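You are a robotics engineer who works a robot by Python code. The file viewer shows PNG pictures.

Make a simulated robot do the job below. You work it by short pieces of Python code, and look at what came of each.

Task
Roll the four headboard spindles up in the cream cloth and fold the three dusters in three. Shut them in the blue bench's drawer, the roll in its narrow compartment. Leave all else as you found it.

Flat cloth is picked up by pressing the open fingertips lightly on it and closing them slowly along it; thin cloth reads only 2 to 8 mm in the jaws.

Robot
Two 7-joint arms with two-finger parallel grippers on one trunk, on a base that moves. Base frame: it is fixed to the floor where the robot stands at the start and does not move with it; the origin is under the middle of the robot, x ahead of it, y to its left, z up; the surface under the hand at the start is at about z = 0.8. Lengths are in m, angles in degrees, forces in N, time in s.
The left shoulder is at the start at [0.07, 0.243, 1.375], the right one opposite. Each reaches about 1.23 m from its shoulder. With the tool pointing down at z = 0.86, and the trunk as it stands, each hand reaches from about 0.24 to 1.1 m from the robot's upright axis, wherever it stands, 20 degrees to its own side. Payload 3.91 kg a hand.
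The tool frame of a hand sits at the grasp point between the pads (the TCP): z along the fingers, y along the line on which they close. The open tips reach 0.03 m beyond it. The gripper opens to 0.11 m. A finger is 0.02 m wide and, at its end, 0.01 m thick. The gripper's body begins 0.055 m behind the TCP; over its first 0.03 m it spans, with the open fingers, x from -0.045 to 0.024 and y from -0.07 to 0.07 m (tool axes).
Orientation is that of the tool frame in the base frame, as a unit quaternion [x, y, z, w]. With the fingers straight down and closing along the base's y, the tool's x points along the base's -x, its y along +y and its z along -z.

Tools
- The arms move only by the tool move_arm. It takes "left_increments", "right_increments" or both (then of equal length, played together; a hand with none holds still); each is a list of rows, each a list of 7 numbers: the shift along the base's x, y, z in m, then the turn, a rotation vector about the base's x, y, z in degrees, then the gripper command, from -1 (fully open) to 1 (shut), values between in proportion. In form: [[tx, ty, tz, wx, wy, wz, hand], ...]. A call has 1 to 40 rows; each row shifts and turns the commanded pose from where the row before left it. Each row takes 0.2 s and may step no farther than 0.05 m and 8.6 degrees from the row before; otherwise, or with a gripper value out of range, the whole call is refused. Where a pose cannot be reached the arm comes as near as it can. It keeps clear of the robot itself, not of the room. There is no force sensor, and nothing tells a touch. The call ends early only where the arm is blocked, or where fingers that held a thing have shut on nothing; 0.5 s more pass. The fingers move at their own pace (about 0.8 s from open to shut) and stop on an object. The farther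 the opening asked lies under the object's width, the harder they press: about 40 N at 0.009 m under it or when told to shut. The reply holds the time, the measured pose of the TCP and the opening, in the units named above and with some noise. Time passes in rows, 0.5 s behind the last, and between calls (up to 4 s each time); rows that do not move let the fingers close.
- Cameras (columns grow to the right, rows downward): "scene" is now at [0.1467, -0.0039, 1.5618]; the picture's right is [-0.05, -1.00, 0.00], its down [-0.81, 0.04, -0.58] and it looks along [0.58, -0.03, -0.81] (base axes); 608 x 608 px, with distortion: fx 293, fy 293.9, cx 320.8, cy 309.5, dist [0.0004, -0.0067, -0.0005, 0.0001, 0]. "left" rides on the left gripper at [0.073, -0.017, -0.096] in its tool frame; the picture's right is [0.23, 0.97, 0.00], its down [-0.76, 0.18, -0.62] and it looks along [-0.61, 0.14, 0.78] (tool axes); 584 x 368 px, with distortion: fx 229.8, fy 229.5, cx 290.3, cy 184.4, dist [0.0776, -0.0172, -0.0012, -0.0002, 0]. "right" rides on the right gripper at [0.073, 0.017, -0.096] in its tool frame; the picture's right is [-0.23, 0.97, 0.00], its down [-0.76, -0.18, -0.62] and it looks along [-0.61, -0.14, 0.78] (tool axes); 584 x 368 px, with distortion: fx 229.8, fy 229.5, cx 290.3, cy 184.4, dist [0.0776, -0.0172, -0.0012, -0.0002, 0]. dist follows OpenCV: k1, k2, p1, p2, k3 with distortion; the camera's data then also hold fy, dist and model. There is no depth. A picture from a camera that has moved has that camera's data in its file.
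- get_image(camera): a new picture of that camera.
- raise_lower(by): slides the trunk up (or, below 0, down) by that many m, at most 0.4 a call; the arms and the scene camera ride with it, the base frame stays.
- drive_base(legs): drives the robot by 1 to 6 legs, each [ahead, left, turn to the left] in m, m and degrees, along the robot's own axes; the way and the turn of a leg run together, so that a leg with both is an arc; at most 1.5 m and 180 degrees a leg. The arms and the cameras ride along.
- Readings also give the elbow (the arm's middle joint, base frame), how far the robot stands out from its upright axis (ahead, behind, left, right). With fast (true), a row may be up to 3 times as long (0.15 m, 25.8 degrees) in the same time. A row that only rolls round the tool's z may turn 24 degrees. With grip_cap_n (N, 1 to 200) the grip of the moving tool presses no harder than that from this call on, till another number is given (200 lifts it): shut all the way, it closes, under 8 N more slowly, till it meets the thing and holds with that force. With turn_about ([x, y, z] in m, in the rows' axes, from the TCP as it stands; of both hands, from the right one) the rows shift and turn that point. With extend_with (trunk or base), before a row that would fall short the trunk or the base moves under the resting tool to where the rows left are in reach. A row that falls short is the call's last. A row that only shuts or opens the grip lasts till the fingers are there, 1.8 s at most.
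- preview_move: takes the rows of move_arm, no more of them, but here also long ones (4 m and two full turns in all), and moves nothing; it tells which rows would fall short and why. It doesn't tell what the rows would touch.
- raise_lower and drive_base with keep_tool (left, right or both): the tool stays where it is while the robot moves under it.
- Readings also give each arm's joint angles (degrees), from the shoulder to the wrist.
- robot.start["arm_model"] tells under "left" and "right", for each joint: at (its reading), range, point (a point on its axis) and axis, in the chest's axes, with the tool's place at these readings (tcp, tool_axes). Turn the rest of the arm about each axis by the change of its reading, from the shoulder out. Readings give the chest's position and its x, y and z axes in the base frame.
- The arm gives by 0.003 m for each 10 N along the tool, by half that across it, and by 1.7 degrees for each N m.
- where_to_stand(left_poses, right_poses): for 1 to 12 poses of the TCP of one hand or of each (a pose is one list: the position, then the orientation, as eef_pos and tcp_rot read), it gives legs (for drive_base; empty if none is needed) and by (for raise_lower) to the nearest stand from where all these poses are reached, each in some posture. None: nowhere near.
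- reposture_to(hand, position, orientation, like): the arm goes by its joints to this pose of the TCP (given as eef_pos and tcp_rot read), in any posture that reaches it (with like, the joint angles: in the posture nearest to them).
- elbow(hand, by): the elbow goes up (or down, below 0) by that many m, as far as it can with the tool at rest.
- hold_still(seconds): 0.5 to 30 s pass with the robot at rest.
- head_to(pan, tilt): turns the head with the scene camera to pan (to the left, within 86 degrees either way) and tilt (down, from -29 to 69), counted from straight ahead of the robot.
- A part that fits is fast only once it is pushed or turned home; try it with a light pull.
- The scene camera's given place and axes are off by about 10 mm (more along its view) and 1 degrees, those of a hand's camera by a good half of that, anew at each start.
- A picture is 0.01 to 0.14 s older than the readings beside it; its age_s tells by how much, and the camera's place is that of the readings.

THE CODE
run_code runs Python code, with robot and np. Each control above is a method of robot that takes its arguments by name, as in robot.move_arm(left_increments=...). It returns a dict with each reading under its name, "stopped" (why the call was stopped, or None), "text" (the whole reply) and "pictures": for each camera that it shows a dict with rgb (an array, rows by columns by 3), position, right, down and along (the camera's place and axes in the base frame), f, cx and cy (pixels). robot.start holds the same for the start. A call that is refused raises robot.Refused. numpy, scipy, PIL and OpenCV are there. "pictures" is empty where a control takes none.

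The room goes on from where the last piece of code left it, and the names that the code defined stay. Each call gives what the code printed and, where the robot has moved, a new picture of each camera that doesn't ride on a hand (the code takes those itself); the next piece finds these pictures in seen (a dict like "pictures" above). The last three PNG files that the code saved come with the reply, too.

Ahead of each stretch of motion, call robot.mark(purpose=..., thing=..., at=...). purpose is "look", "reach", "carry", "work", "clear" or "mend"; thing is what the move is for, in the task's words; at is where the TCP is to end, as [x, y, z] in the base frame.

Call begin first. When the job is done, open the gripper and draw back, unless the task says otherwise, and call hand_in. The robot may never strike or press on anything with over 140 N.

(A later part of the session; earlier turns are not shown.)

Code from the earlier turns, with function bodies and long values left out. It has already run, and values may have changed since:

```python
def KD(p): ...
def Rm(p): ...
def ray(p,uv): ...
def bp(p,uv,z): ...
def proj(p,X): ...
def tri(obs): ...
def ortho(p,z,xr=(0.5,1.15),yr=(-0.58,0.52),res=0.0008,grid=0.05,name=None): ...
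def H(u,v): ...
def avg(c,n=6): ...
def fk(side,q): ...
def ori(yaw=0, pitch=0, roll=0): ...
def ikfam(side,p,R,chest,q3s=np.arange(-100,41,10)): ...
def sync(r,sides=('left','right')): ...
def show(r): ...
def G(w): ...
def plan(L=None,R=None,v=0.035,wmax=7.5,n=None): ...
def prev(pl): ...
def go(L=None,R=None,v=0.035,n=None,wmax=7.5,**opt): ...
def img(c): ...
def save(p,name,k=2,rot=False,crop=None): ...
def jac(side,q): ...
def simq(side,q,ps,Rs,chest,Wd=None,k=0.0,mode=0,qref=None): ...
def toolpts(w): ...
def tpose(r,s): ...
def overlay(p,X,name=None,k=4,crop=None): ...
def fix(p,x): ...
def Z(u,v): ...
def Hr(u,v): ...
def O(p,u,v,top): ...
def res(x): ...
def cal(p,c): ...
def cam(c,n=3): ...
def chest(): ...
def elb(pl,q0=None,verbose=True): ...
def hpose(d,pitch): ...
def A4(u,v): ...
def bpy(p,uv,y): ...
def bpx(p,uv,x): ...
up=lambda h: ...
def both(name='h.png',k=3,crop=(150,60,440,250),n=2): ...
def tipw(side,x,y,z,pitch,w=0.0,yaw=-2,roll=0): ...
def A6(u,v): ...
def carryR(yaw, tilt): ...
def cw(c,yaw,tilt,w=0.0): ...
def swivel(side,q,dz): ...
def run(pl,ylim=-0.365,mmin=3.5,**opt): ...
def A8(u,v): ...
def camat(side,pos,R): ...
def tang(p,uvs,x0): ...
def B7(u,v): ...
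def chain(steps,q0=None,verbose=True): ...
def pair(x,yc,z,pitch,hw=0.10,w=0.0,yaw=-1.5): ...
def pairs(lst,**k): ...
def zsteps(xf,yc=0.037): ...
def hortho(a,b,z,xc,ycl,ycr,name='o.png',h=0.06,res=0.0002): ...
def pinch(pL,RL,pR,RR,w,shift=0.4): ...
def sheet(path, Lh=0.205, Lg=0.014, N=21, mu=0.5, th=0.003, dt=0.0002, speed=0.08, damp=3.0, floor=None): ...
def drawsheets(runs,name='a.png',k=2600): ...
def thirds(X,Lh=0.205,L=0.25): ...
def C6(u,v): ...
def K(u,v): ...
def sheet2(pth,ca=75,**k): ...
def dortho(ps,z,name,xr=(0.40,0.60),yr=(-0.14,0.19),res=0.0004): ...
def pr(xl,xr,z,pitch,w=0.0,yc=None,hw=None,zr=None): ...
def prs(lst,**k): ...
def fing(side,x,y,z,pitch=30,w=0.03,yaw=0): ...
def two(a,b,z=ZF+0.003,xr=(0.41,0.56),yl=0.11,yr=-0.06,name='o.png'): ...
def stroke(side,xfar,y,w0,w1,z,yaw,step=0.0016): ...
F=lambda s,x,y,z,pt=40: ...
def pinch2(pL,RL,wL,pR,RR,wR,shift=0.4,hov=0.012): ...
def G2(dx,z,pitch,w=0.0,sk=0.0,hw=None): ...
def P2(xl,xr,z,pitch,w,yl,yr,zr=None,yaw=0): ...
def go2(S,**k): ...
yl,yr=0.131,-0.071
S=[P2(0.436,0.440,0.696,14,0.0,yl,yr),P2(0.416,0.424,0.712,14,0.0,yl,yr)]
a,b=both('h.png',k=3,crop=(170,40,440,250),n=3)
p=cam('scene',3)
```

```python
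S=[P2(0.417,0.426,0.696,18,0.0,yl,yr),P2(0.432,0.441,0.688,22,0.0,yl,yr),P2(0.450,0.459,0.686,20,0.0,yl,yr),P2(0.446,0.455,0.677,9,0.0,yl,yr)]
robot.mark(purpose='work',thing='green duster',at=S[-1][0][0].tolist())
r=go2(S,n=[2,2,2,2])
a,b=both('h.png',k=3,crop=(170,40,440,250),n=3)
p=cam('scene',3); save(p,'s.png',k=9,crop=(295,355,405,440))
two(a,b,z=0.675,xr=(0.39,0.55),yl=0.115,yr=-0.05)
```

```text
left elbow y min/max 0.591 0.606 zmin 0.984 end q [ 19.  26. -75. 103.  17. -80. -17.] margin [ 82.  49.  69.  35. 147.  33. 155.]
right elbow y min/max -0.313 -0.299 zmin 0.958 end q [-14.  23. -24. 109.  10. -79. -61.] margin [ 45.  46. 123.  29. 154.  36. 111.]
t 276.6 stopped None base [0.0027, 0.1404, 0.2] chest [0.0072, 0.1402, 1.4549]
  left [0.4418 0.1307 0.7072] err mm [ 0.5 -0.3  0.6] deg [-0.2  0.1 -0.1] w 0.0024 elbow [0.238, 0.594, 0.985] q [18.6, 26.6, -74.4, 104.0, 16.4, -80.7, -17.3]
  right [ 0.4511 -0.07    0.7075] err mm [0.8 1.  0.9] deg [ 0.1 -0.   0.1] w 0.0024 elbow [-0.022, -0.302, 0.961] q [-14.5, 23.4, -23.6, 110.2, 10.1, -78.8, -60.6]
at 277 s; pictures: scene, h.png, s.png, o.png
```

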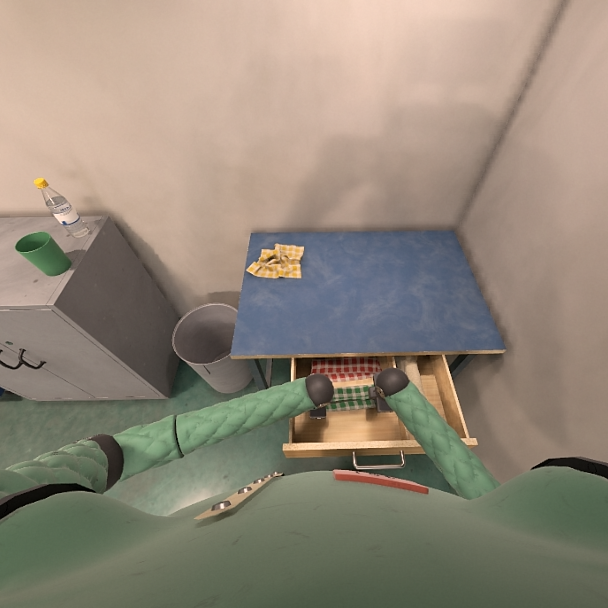

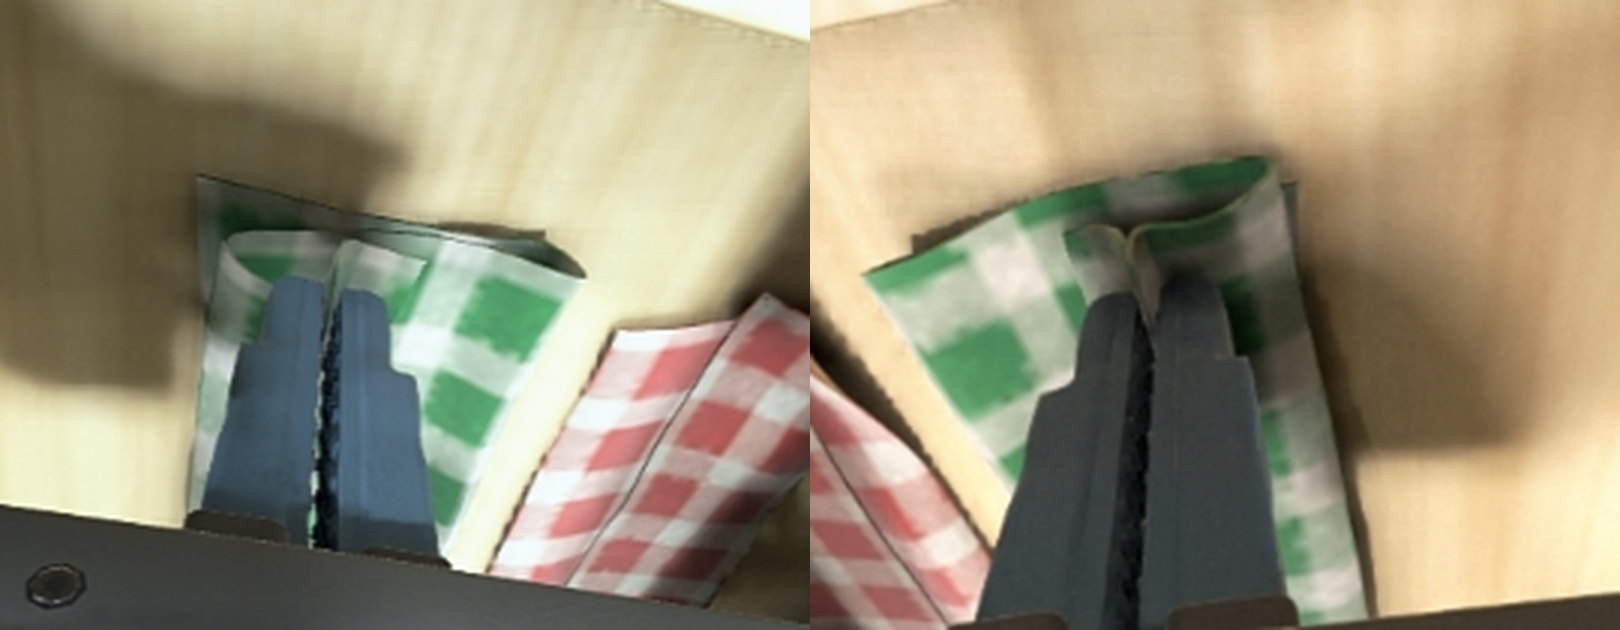

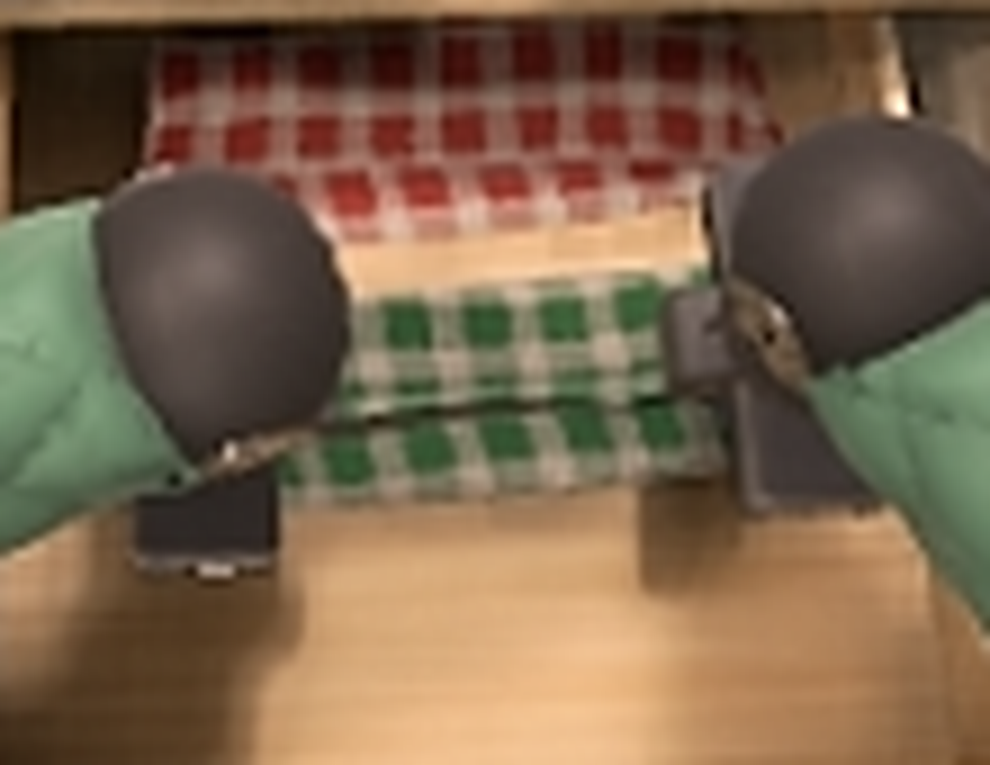

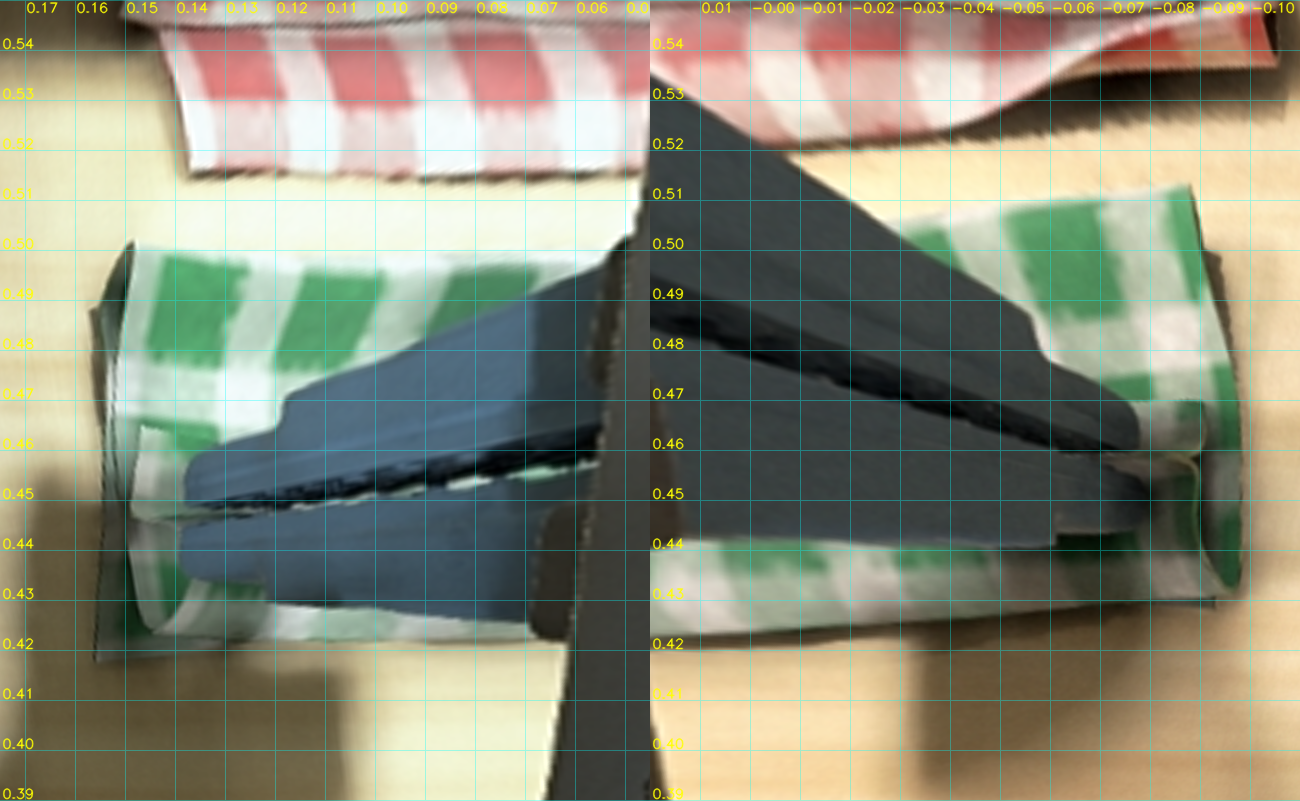

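```python
xl,xr=0.447,0.456
S=[P2(xl,xr,0.6709,0,0.0,yl,yr,zr=0.6705),P2(xl+0.0005,xr+0.0005,0.6709,0,0.004,yl,yr,zr=0.6705),P2(xl+0.0165,xr+0.0165,0.6709,0,0.035,yl,yr,zr=0.6705),P2(xl+0.0165,xr+0.0165,0.6709,0,0.035,yl,yr,zr=0.6705),
   P2(xl+0.0165,xr+0.0165,0.69,0,0.035,yl,yr),P2(xl+0.0,xr+0.0,0.775,12,0.038,yl,yr)]
robot.mark(purpose='clear',thing='green duster',at=S[-1][0][0].tolist())
r=go2(S,n=[2,1,6,1,2,3])
a,b=both('h.png',k=2.2,crop=(130,0,480,300),n=3)
p=cam('scene',3); save(p,'s.png',k=9,crop=(295,355,405,440))
two(a,b,z=0.675,xr=(0.39,0.55),yl=0.115,yr=-0.05)
```

```text
left elbow y min/max 0.577 0.609 zmin 0.987 end q [ 21.  28. -74. 114.  17. -89. -15.] margin [ 85.  48.  73.  30. 135.  26. 149.]
right elbow y min/max -0.319 -0.288 zmin 0.948 end q [-15.  25. -22. 121.  11. -86. -59.] margin [ 51.  45. 123.  23. 148.  25. 109.]
t 280.7 stopped None base [0.0027, 0.1404, 0.2] chest [0.006, 0.1403, 1.455]
  left [0.4407 0.1308 0.8049] err mm [-0.1 -0.2  0.6] deg [-0.2 -0.  -0.1] w 0.0381 elbow [0.255, 0.612, 1.001] q [21.0, 28.7, -74.0, 115.3, 16.2, -89.5, -14.8]
  right [ 0.4495 -0.0705  0.8051] err mm [-0.3  0.5  0.8] deg [-0.  -0.2  0.2] w 0.0381 elbow [-0.028, -0.32, 0.97] q [-15.4, 25.3, -22.0, 121.8, 10.1, -86.1, -59.1]
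at 281 s; pictures: scene, h.png, s.png, o.png
```

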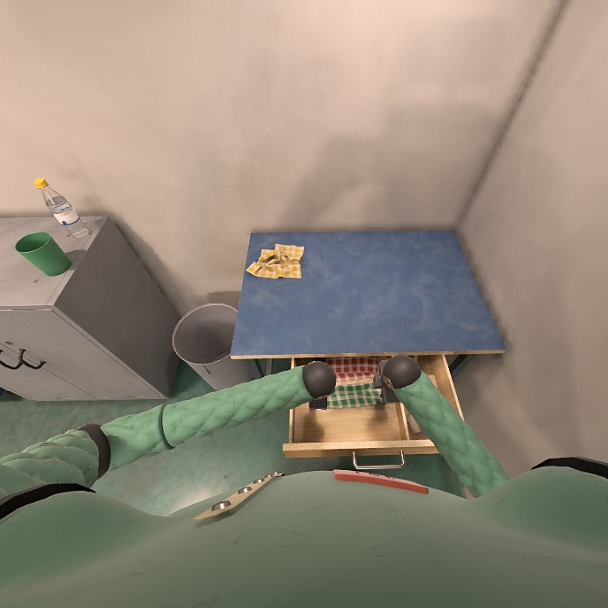

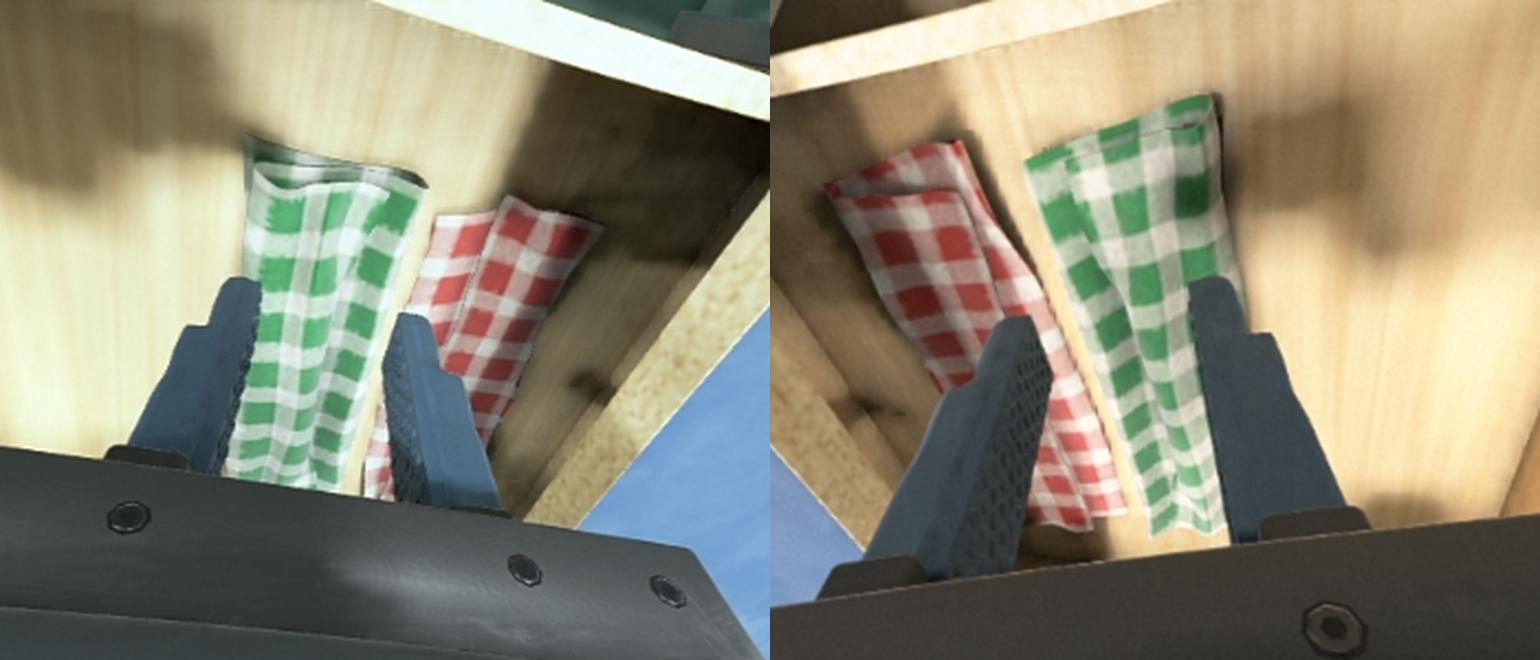

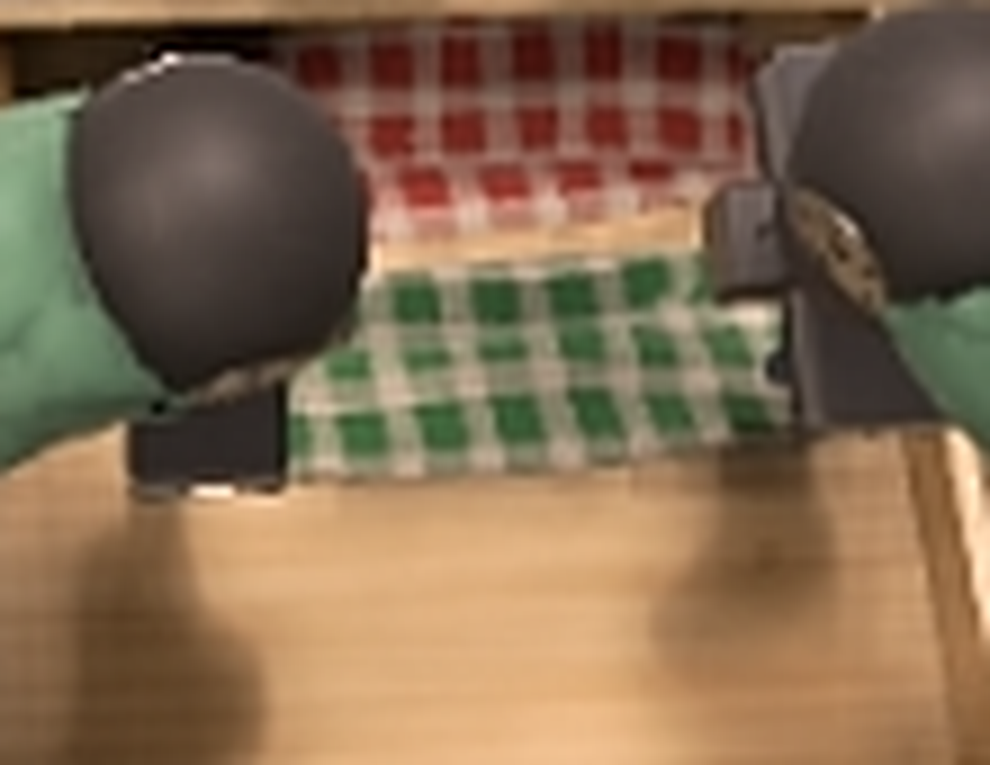

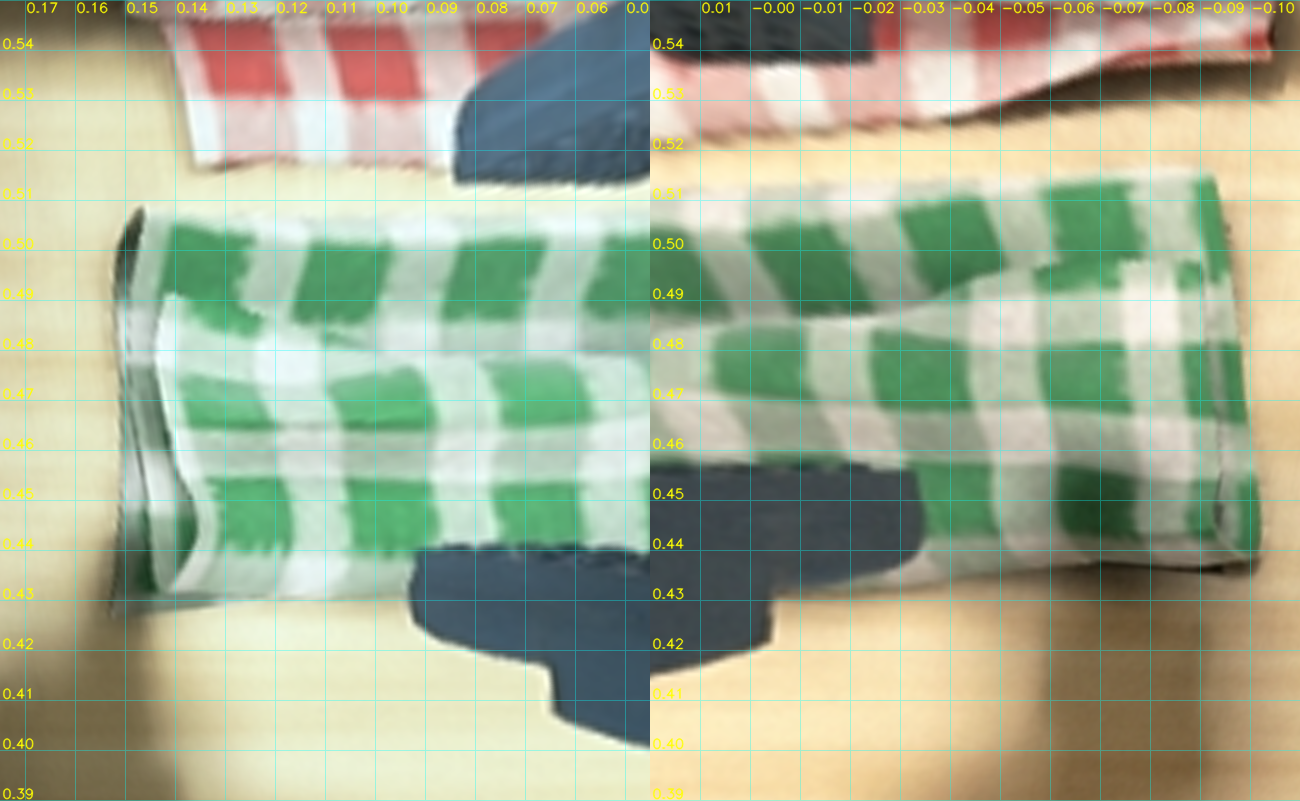

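```python
a,b=cam('left',8),cam('right',8); p=cam('scene',10)
save(a,'a.png',k=8,crop=(220,45,345,225)); save(b,'b.png',k=7,crop=(220,30,370,255)); save(p,'s.png',k=14,crop=(315,370,395,420))
```

```text
at 281 s; pictures: a.png, b.png, s.png
```

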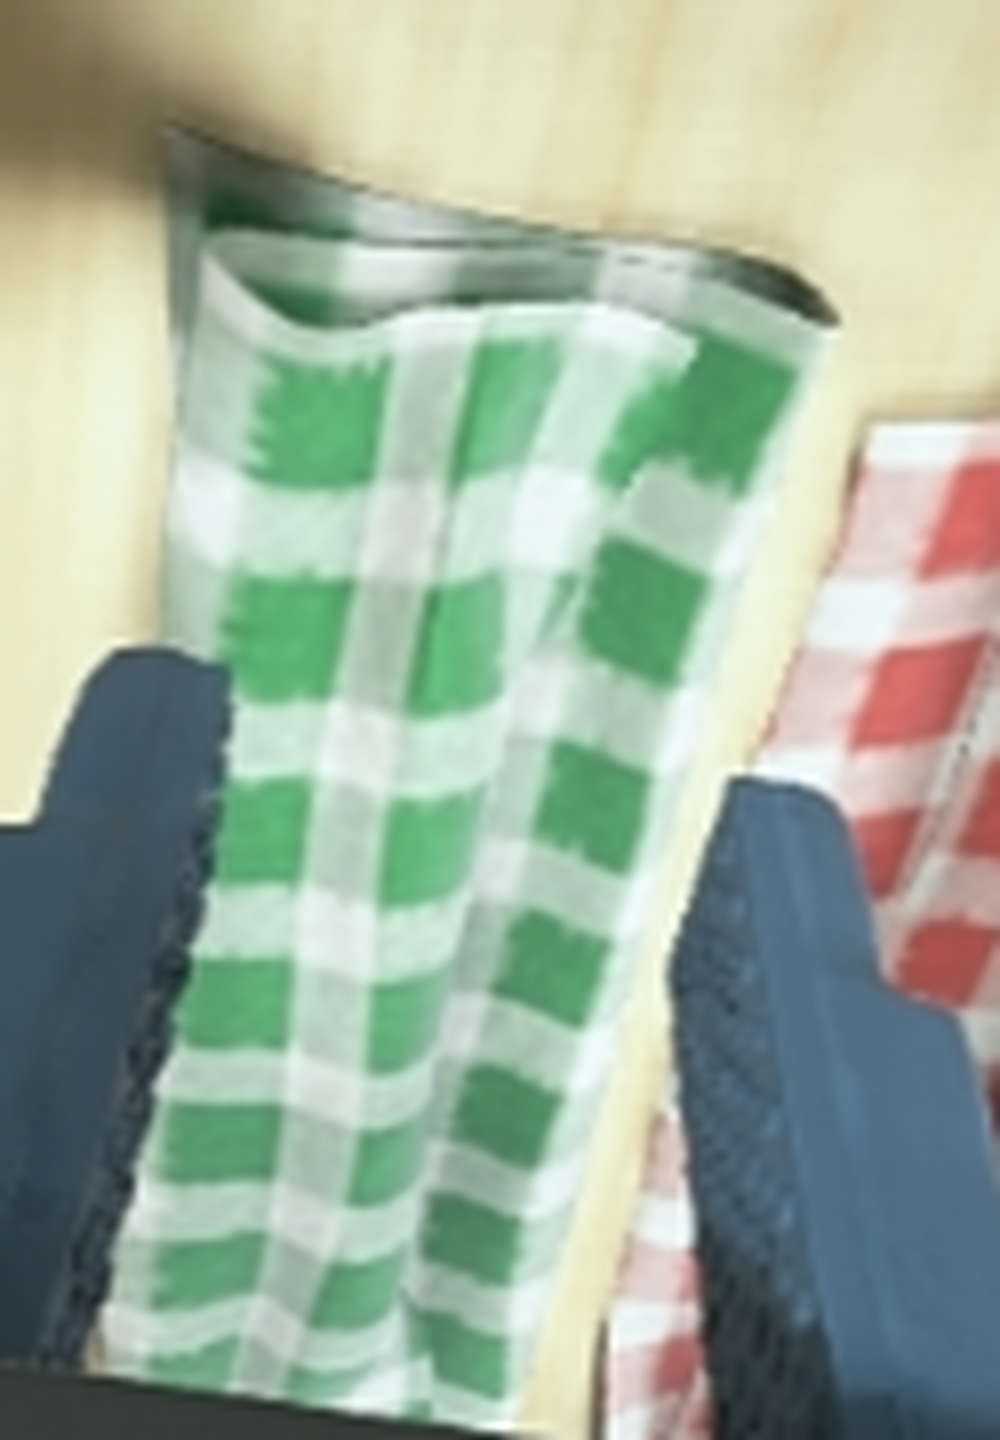

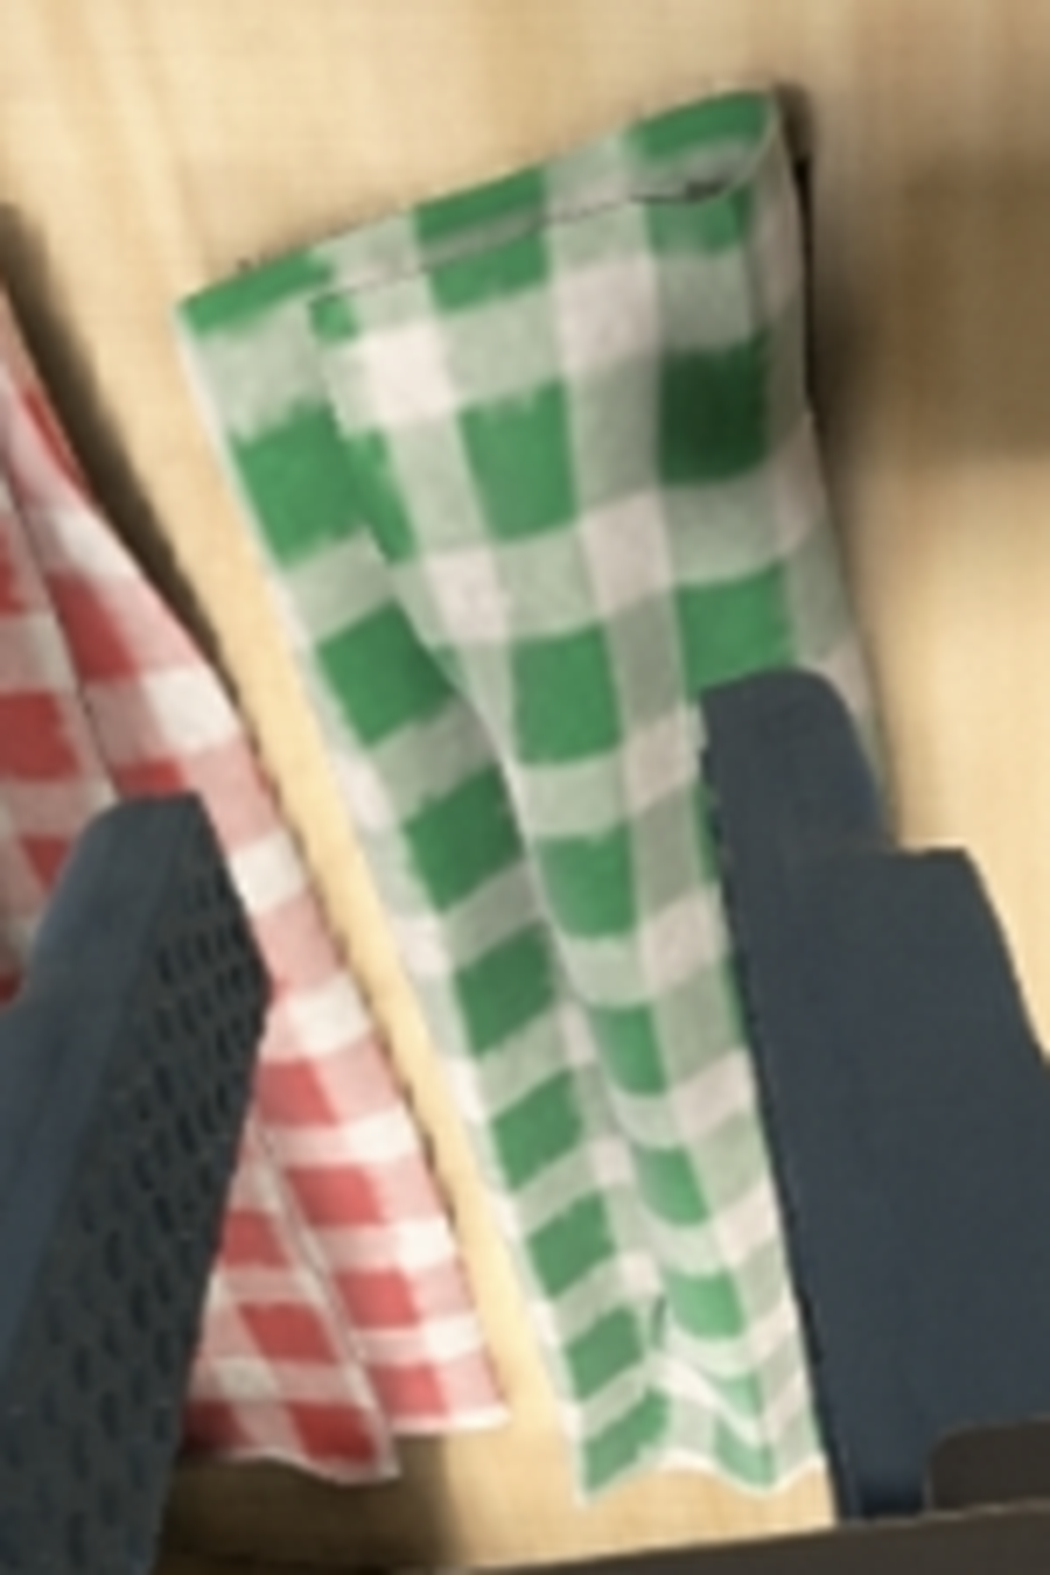

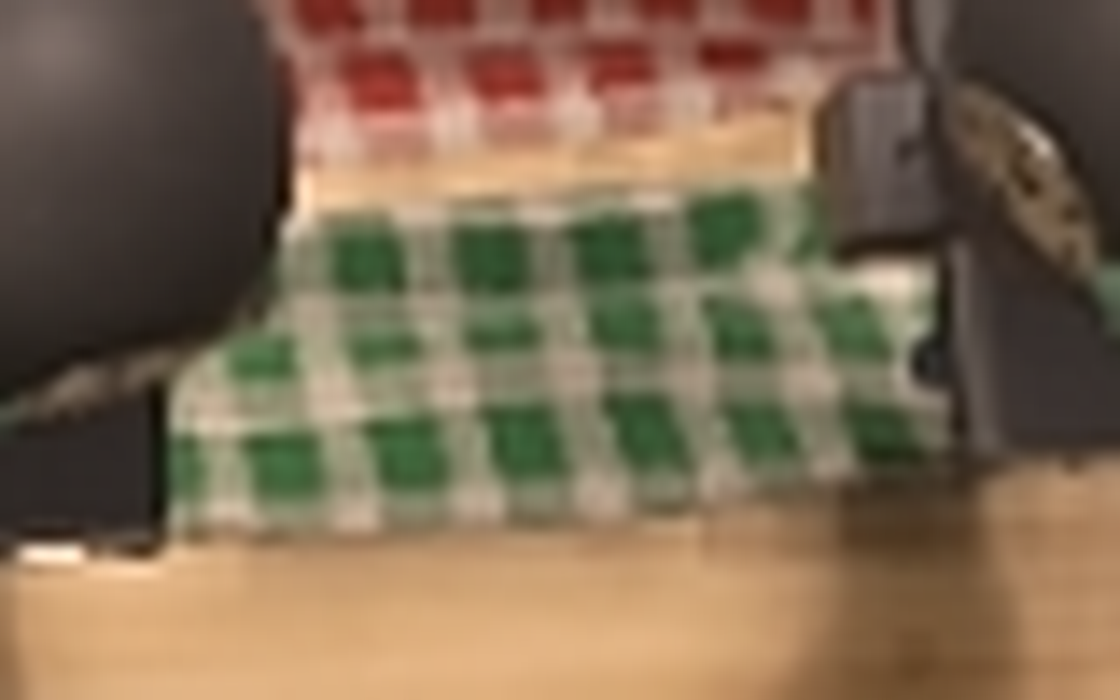

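```python
dortho([a,b],0.675,'d.png',xr=(0.49,0.65),yr=(-0.13,0.18),res=0.00025)
save(a,'a.png',k=10,crop=(300,70,420,200)); save(b,'b.png',k=10,crop=(140,50,260,190))
```

```text
at 281 s; pictures: d.png, a.png, b.png
```

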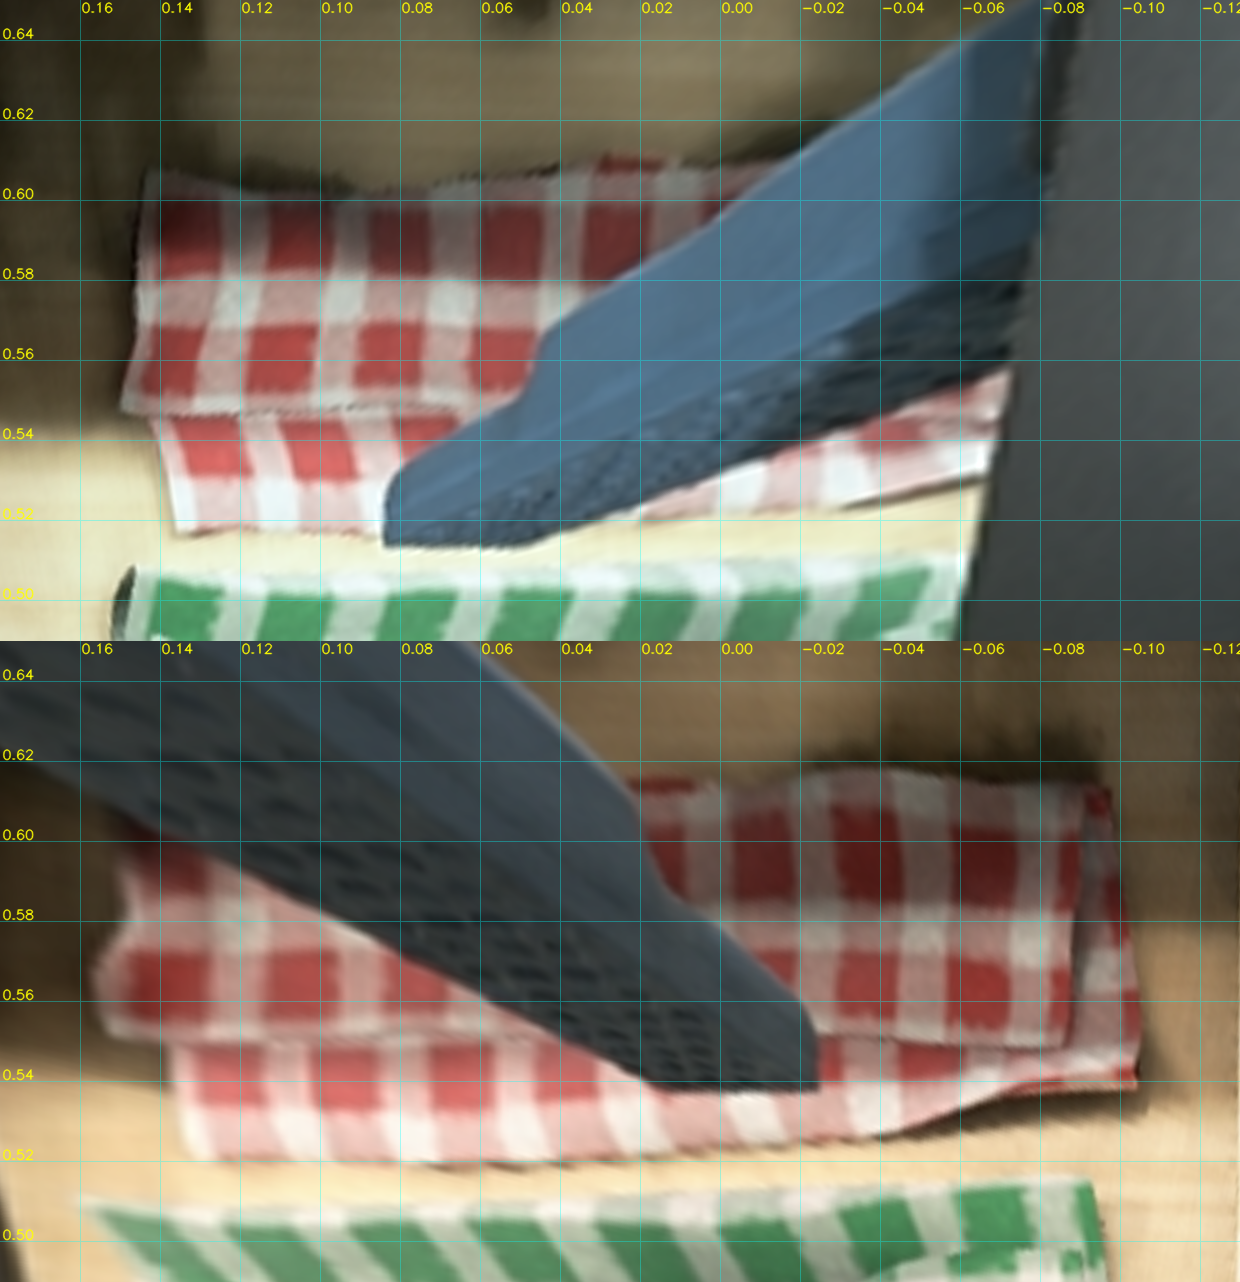

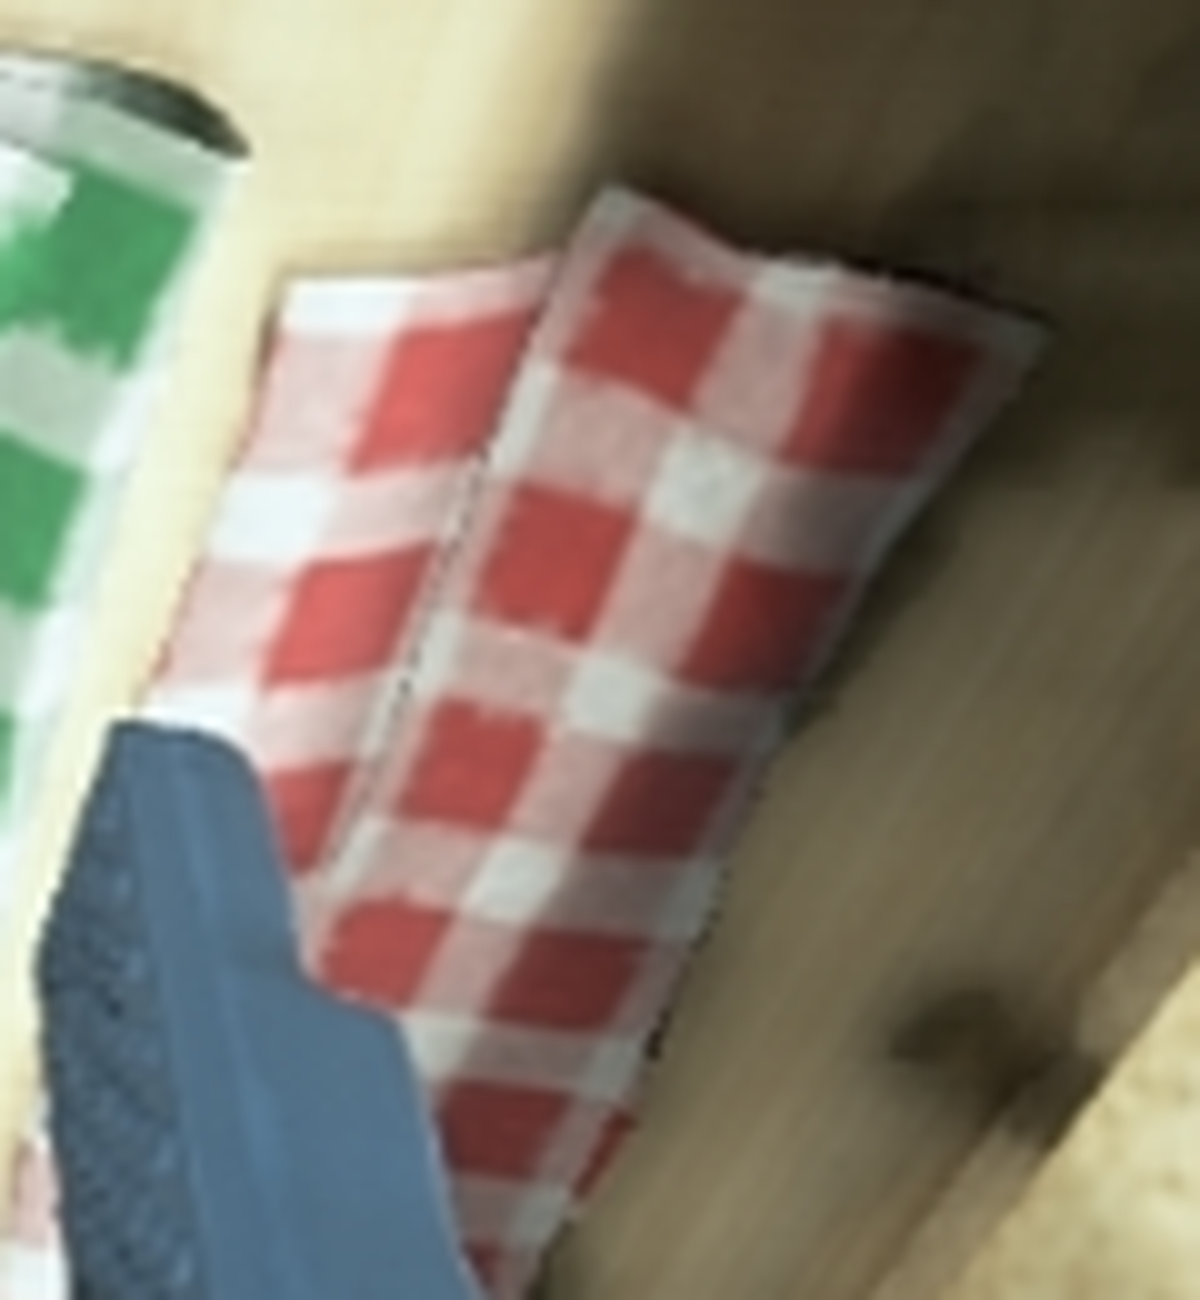

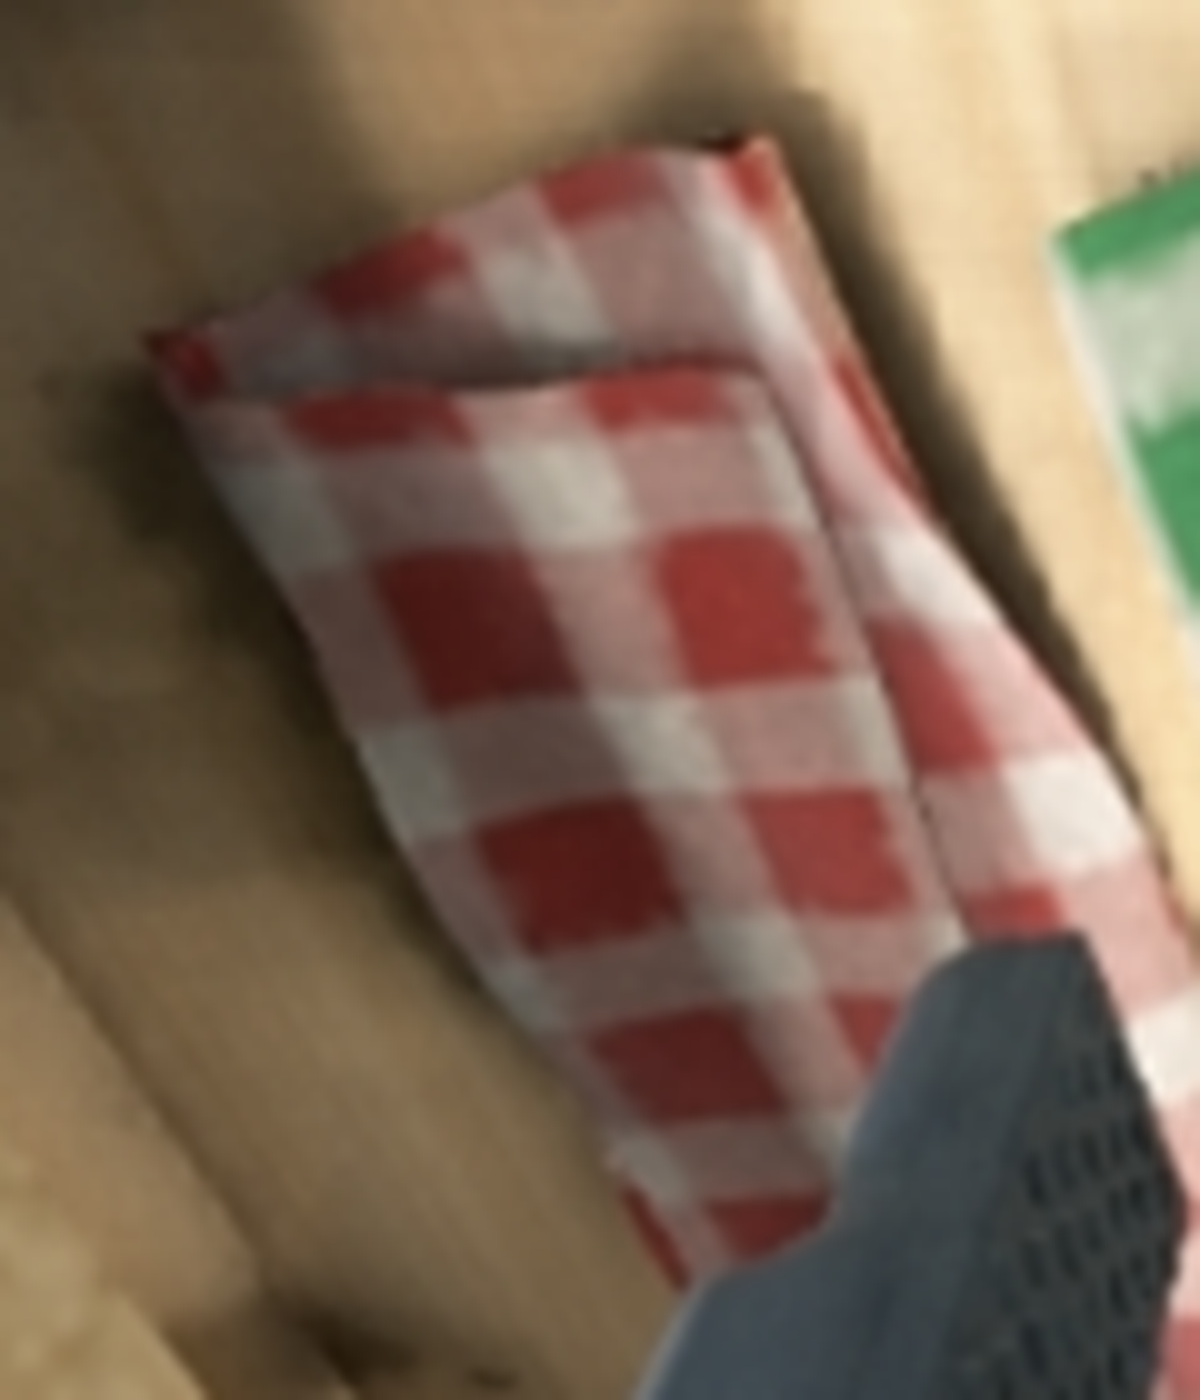

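```python
gl,gr=0.090,-0.030
zl,zr_=0.6713,0.6709
S=[P2(0.463,0.467,0.715,3,0.017,gl,gr),P2(0.4615,0.4655,0.688,0,0.017,gl,gr),P2(0.4515,0.4555,zl,0,0.017,gl,gr,zr=zr_),
   P2(0.461,0.465,zl,0,0.036,gl,gr,zr=zr_),P2(0.461,0.465,zl+0.0003,0,0.036,gl,gr,zr=zr_+0.0003)]
robot.mark(purpose='work',thing='green duster',at=S[-1][0][0].tolist())
r=go2(S,n=[3,2,3,4,1])
a,b=both('h.png',k=3,crop=(170,40,440,250),n=3)
p=cam('scene',3); save(p,'s.png',k=9,crop=(295,355,405,440))
dortho([a,b],0.675,'d.png',xr=(0.41,0.54),yr=(-0.12,0.18),res=0.00025)
```

```text
left elbow y min/max 0.542 0.585 zmin 0.978 end q [ 21.  21. -73.  96.  27. -84. -21.] margin [ 87.  44.  74.  35. 136.  27. 151.]
right elbow y min/max -0.297 -0.263 zmin 0.940 end q [ -9.  19. -26. 104.  13. -89. -61.] margin [ 54.  42. 121.  27. 151.  24. 111.]
t 283.5 stopped None base [0.0027, 0.1404, 0.2] chest [0.0067, 0.1403, 1.455]
  left [0.4613 0.0898 0.7023] err mm [ 0.3 -0.2  0.7] deg [-0.1  0.1 -0.2] w 0.0356 elbow [0.266, 0.546, 0.977] q [21.1, 21.1, -72.7, 97.5, 26.4, -84.2, -21.0]
  right [ 0.465  -0.0291  0.7023] err mm [0.  0.9 1.1] deg [-0.2  0.   0.3] w 0.0359 elbow [0.023, -0.267, 0.942] q [-9.0, 19.6, -26.3, 105.9, 12.9, -88.6, -60.6]
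at 284 s; pictures: scene, h.png, s.png, d.png
```

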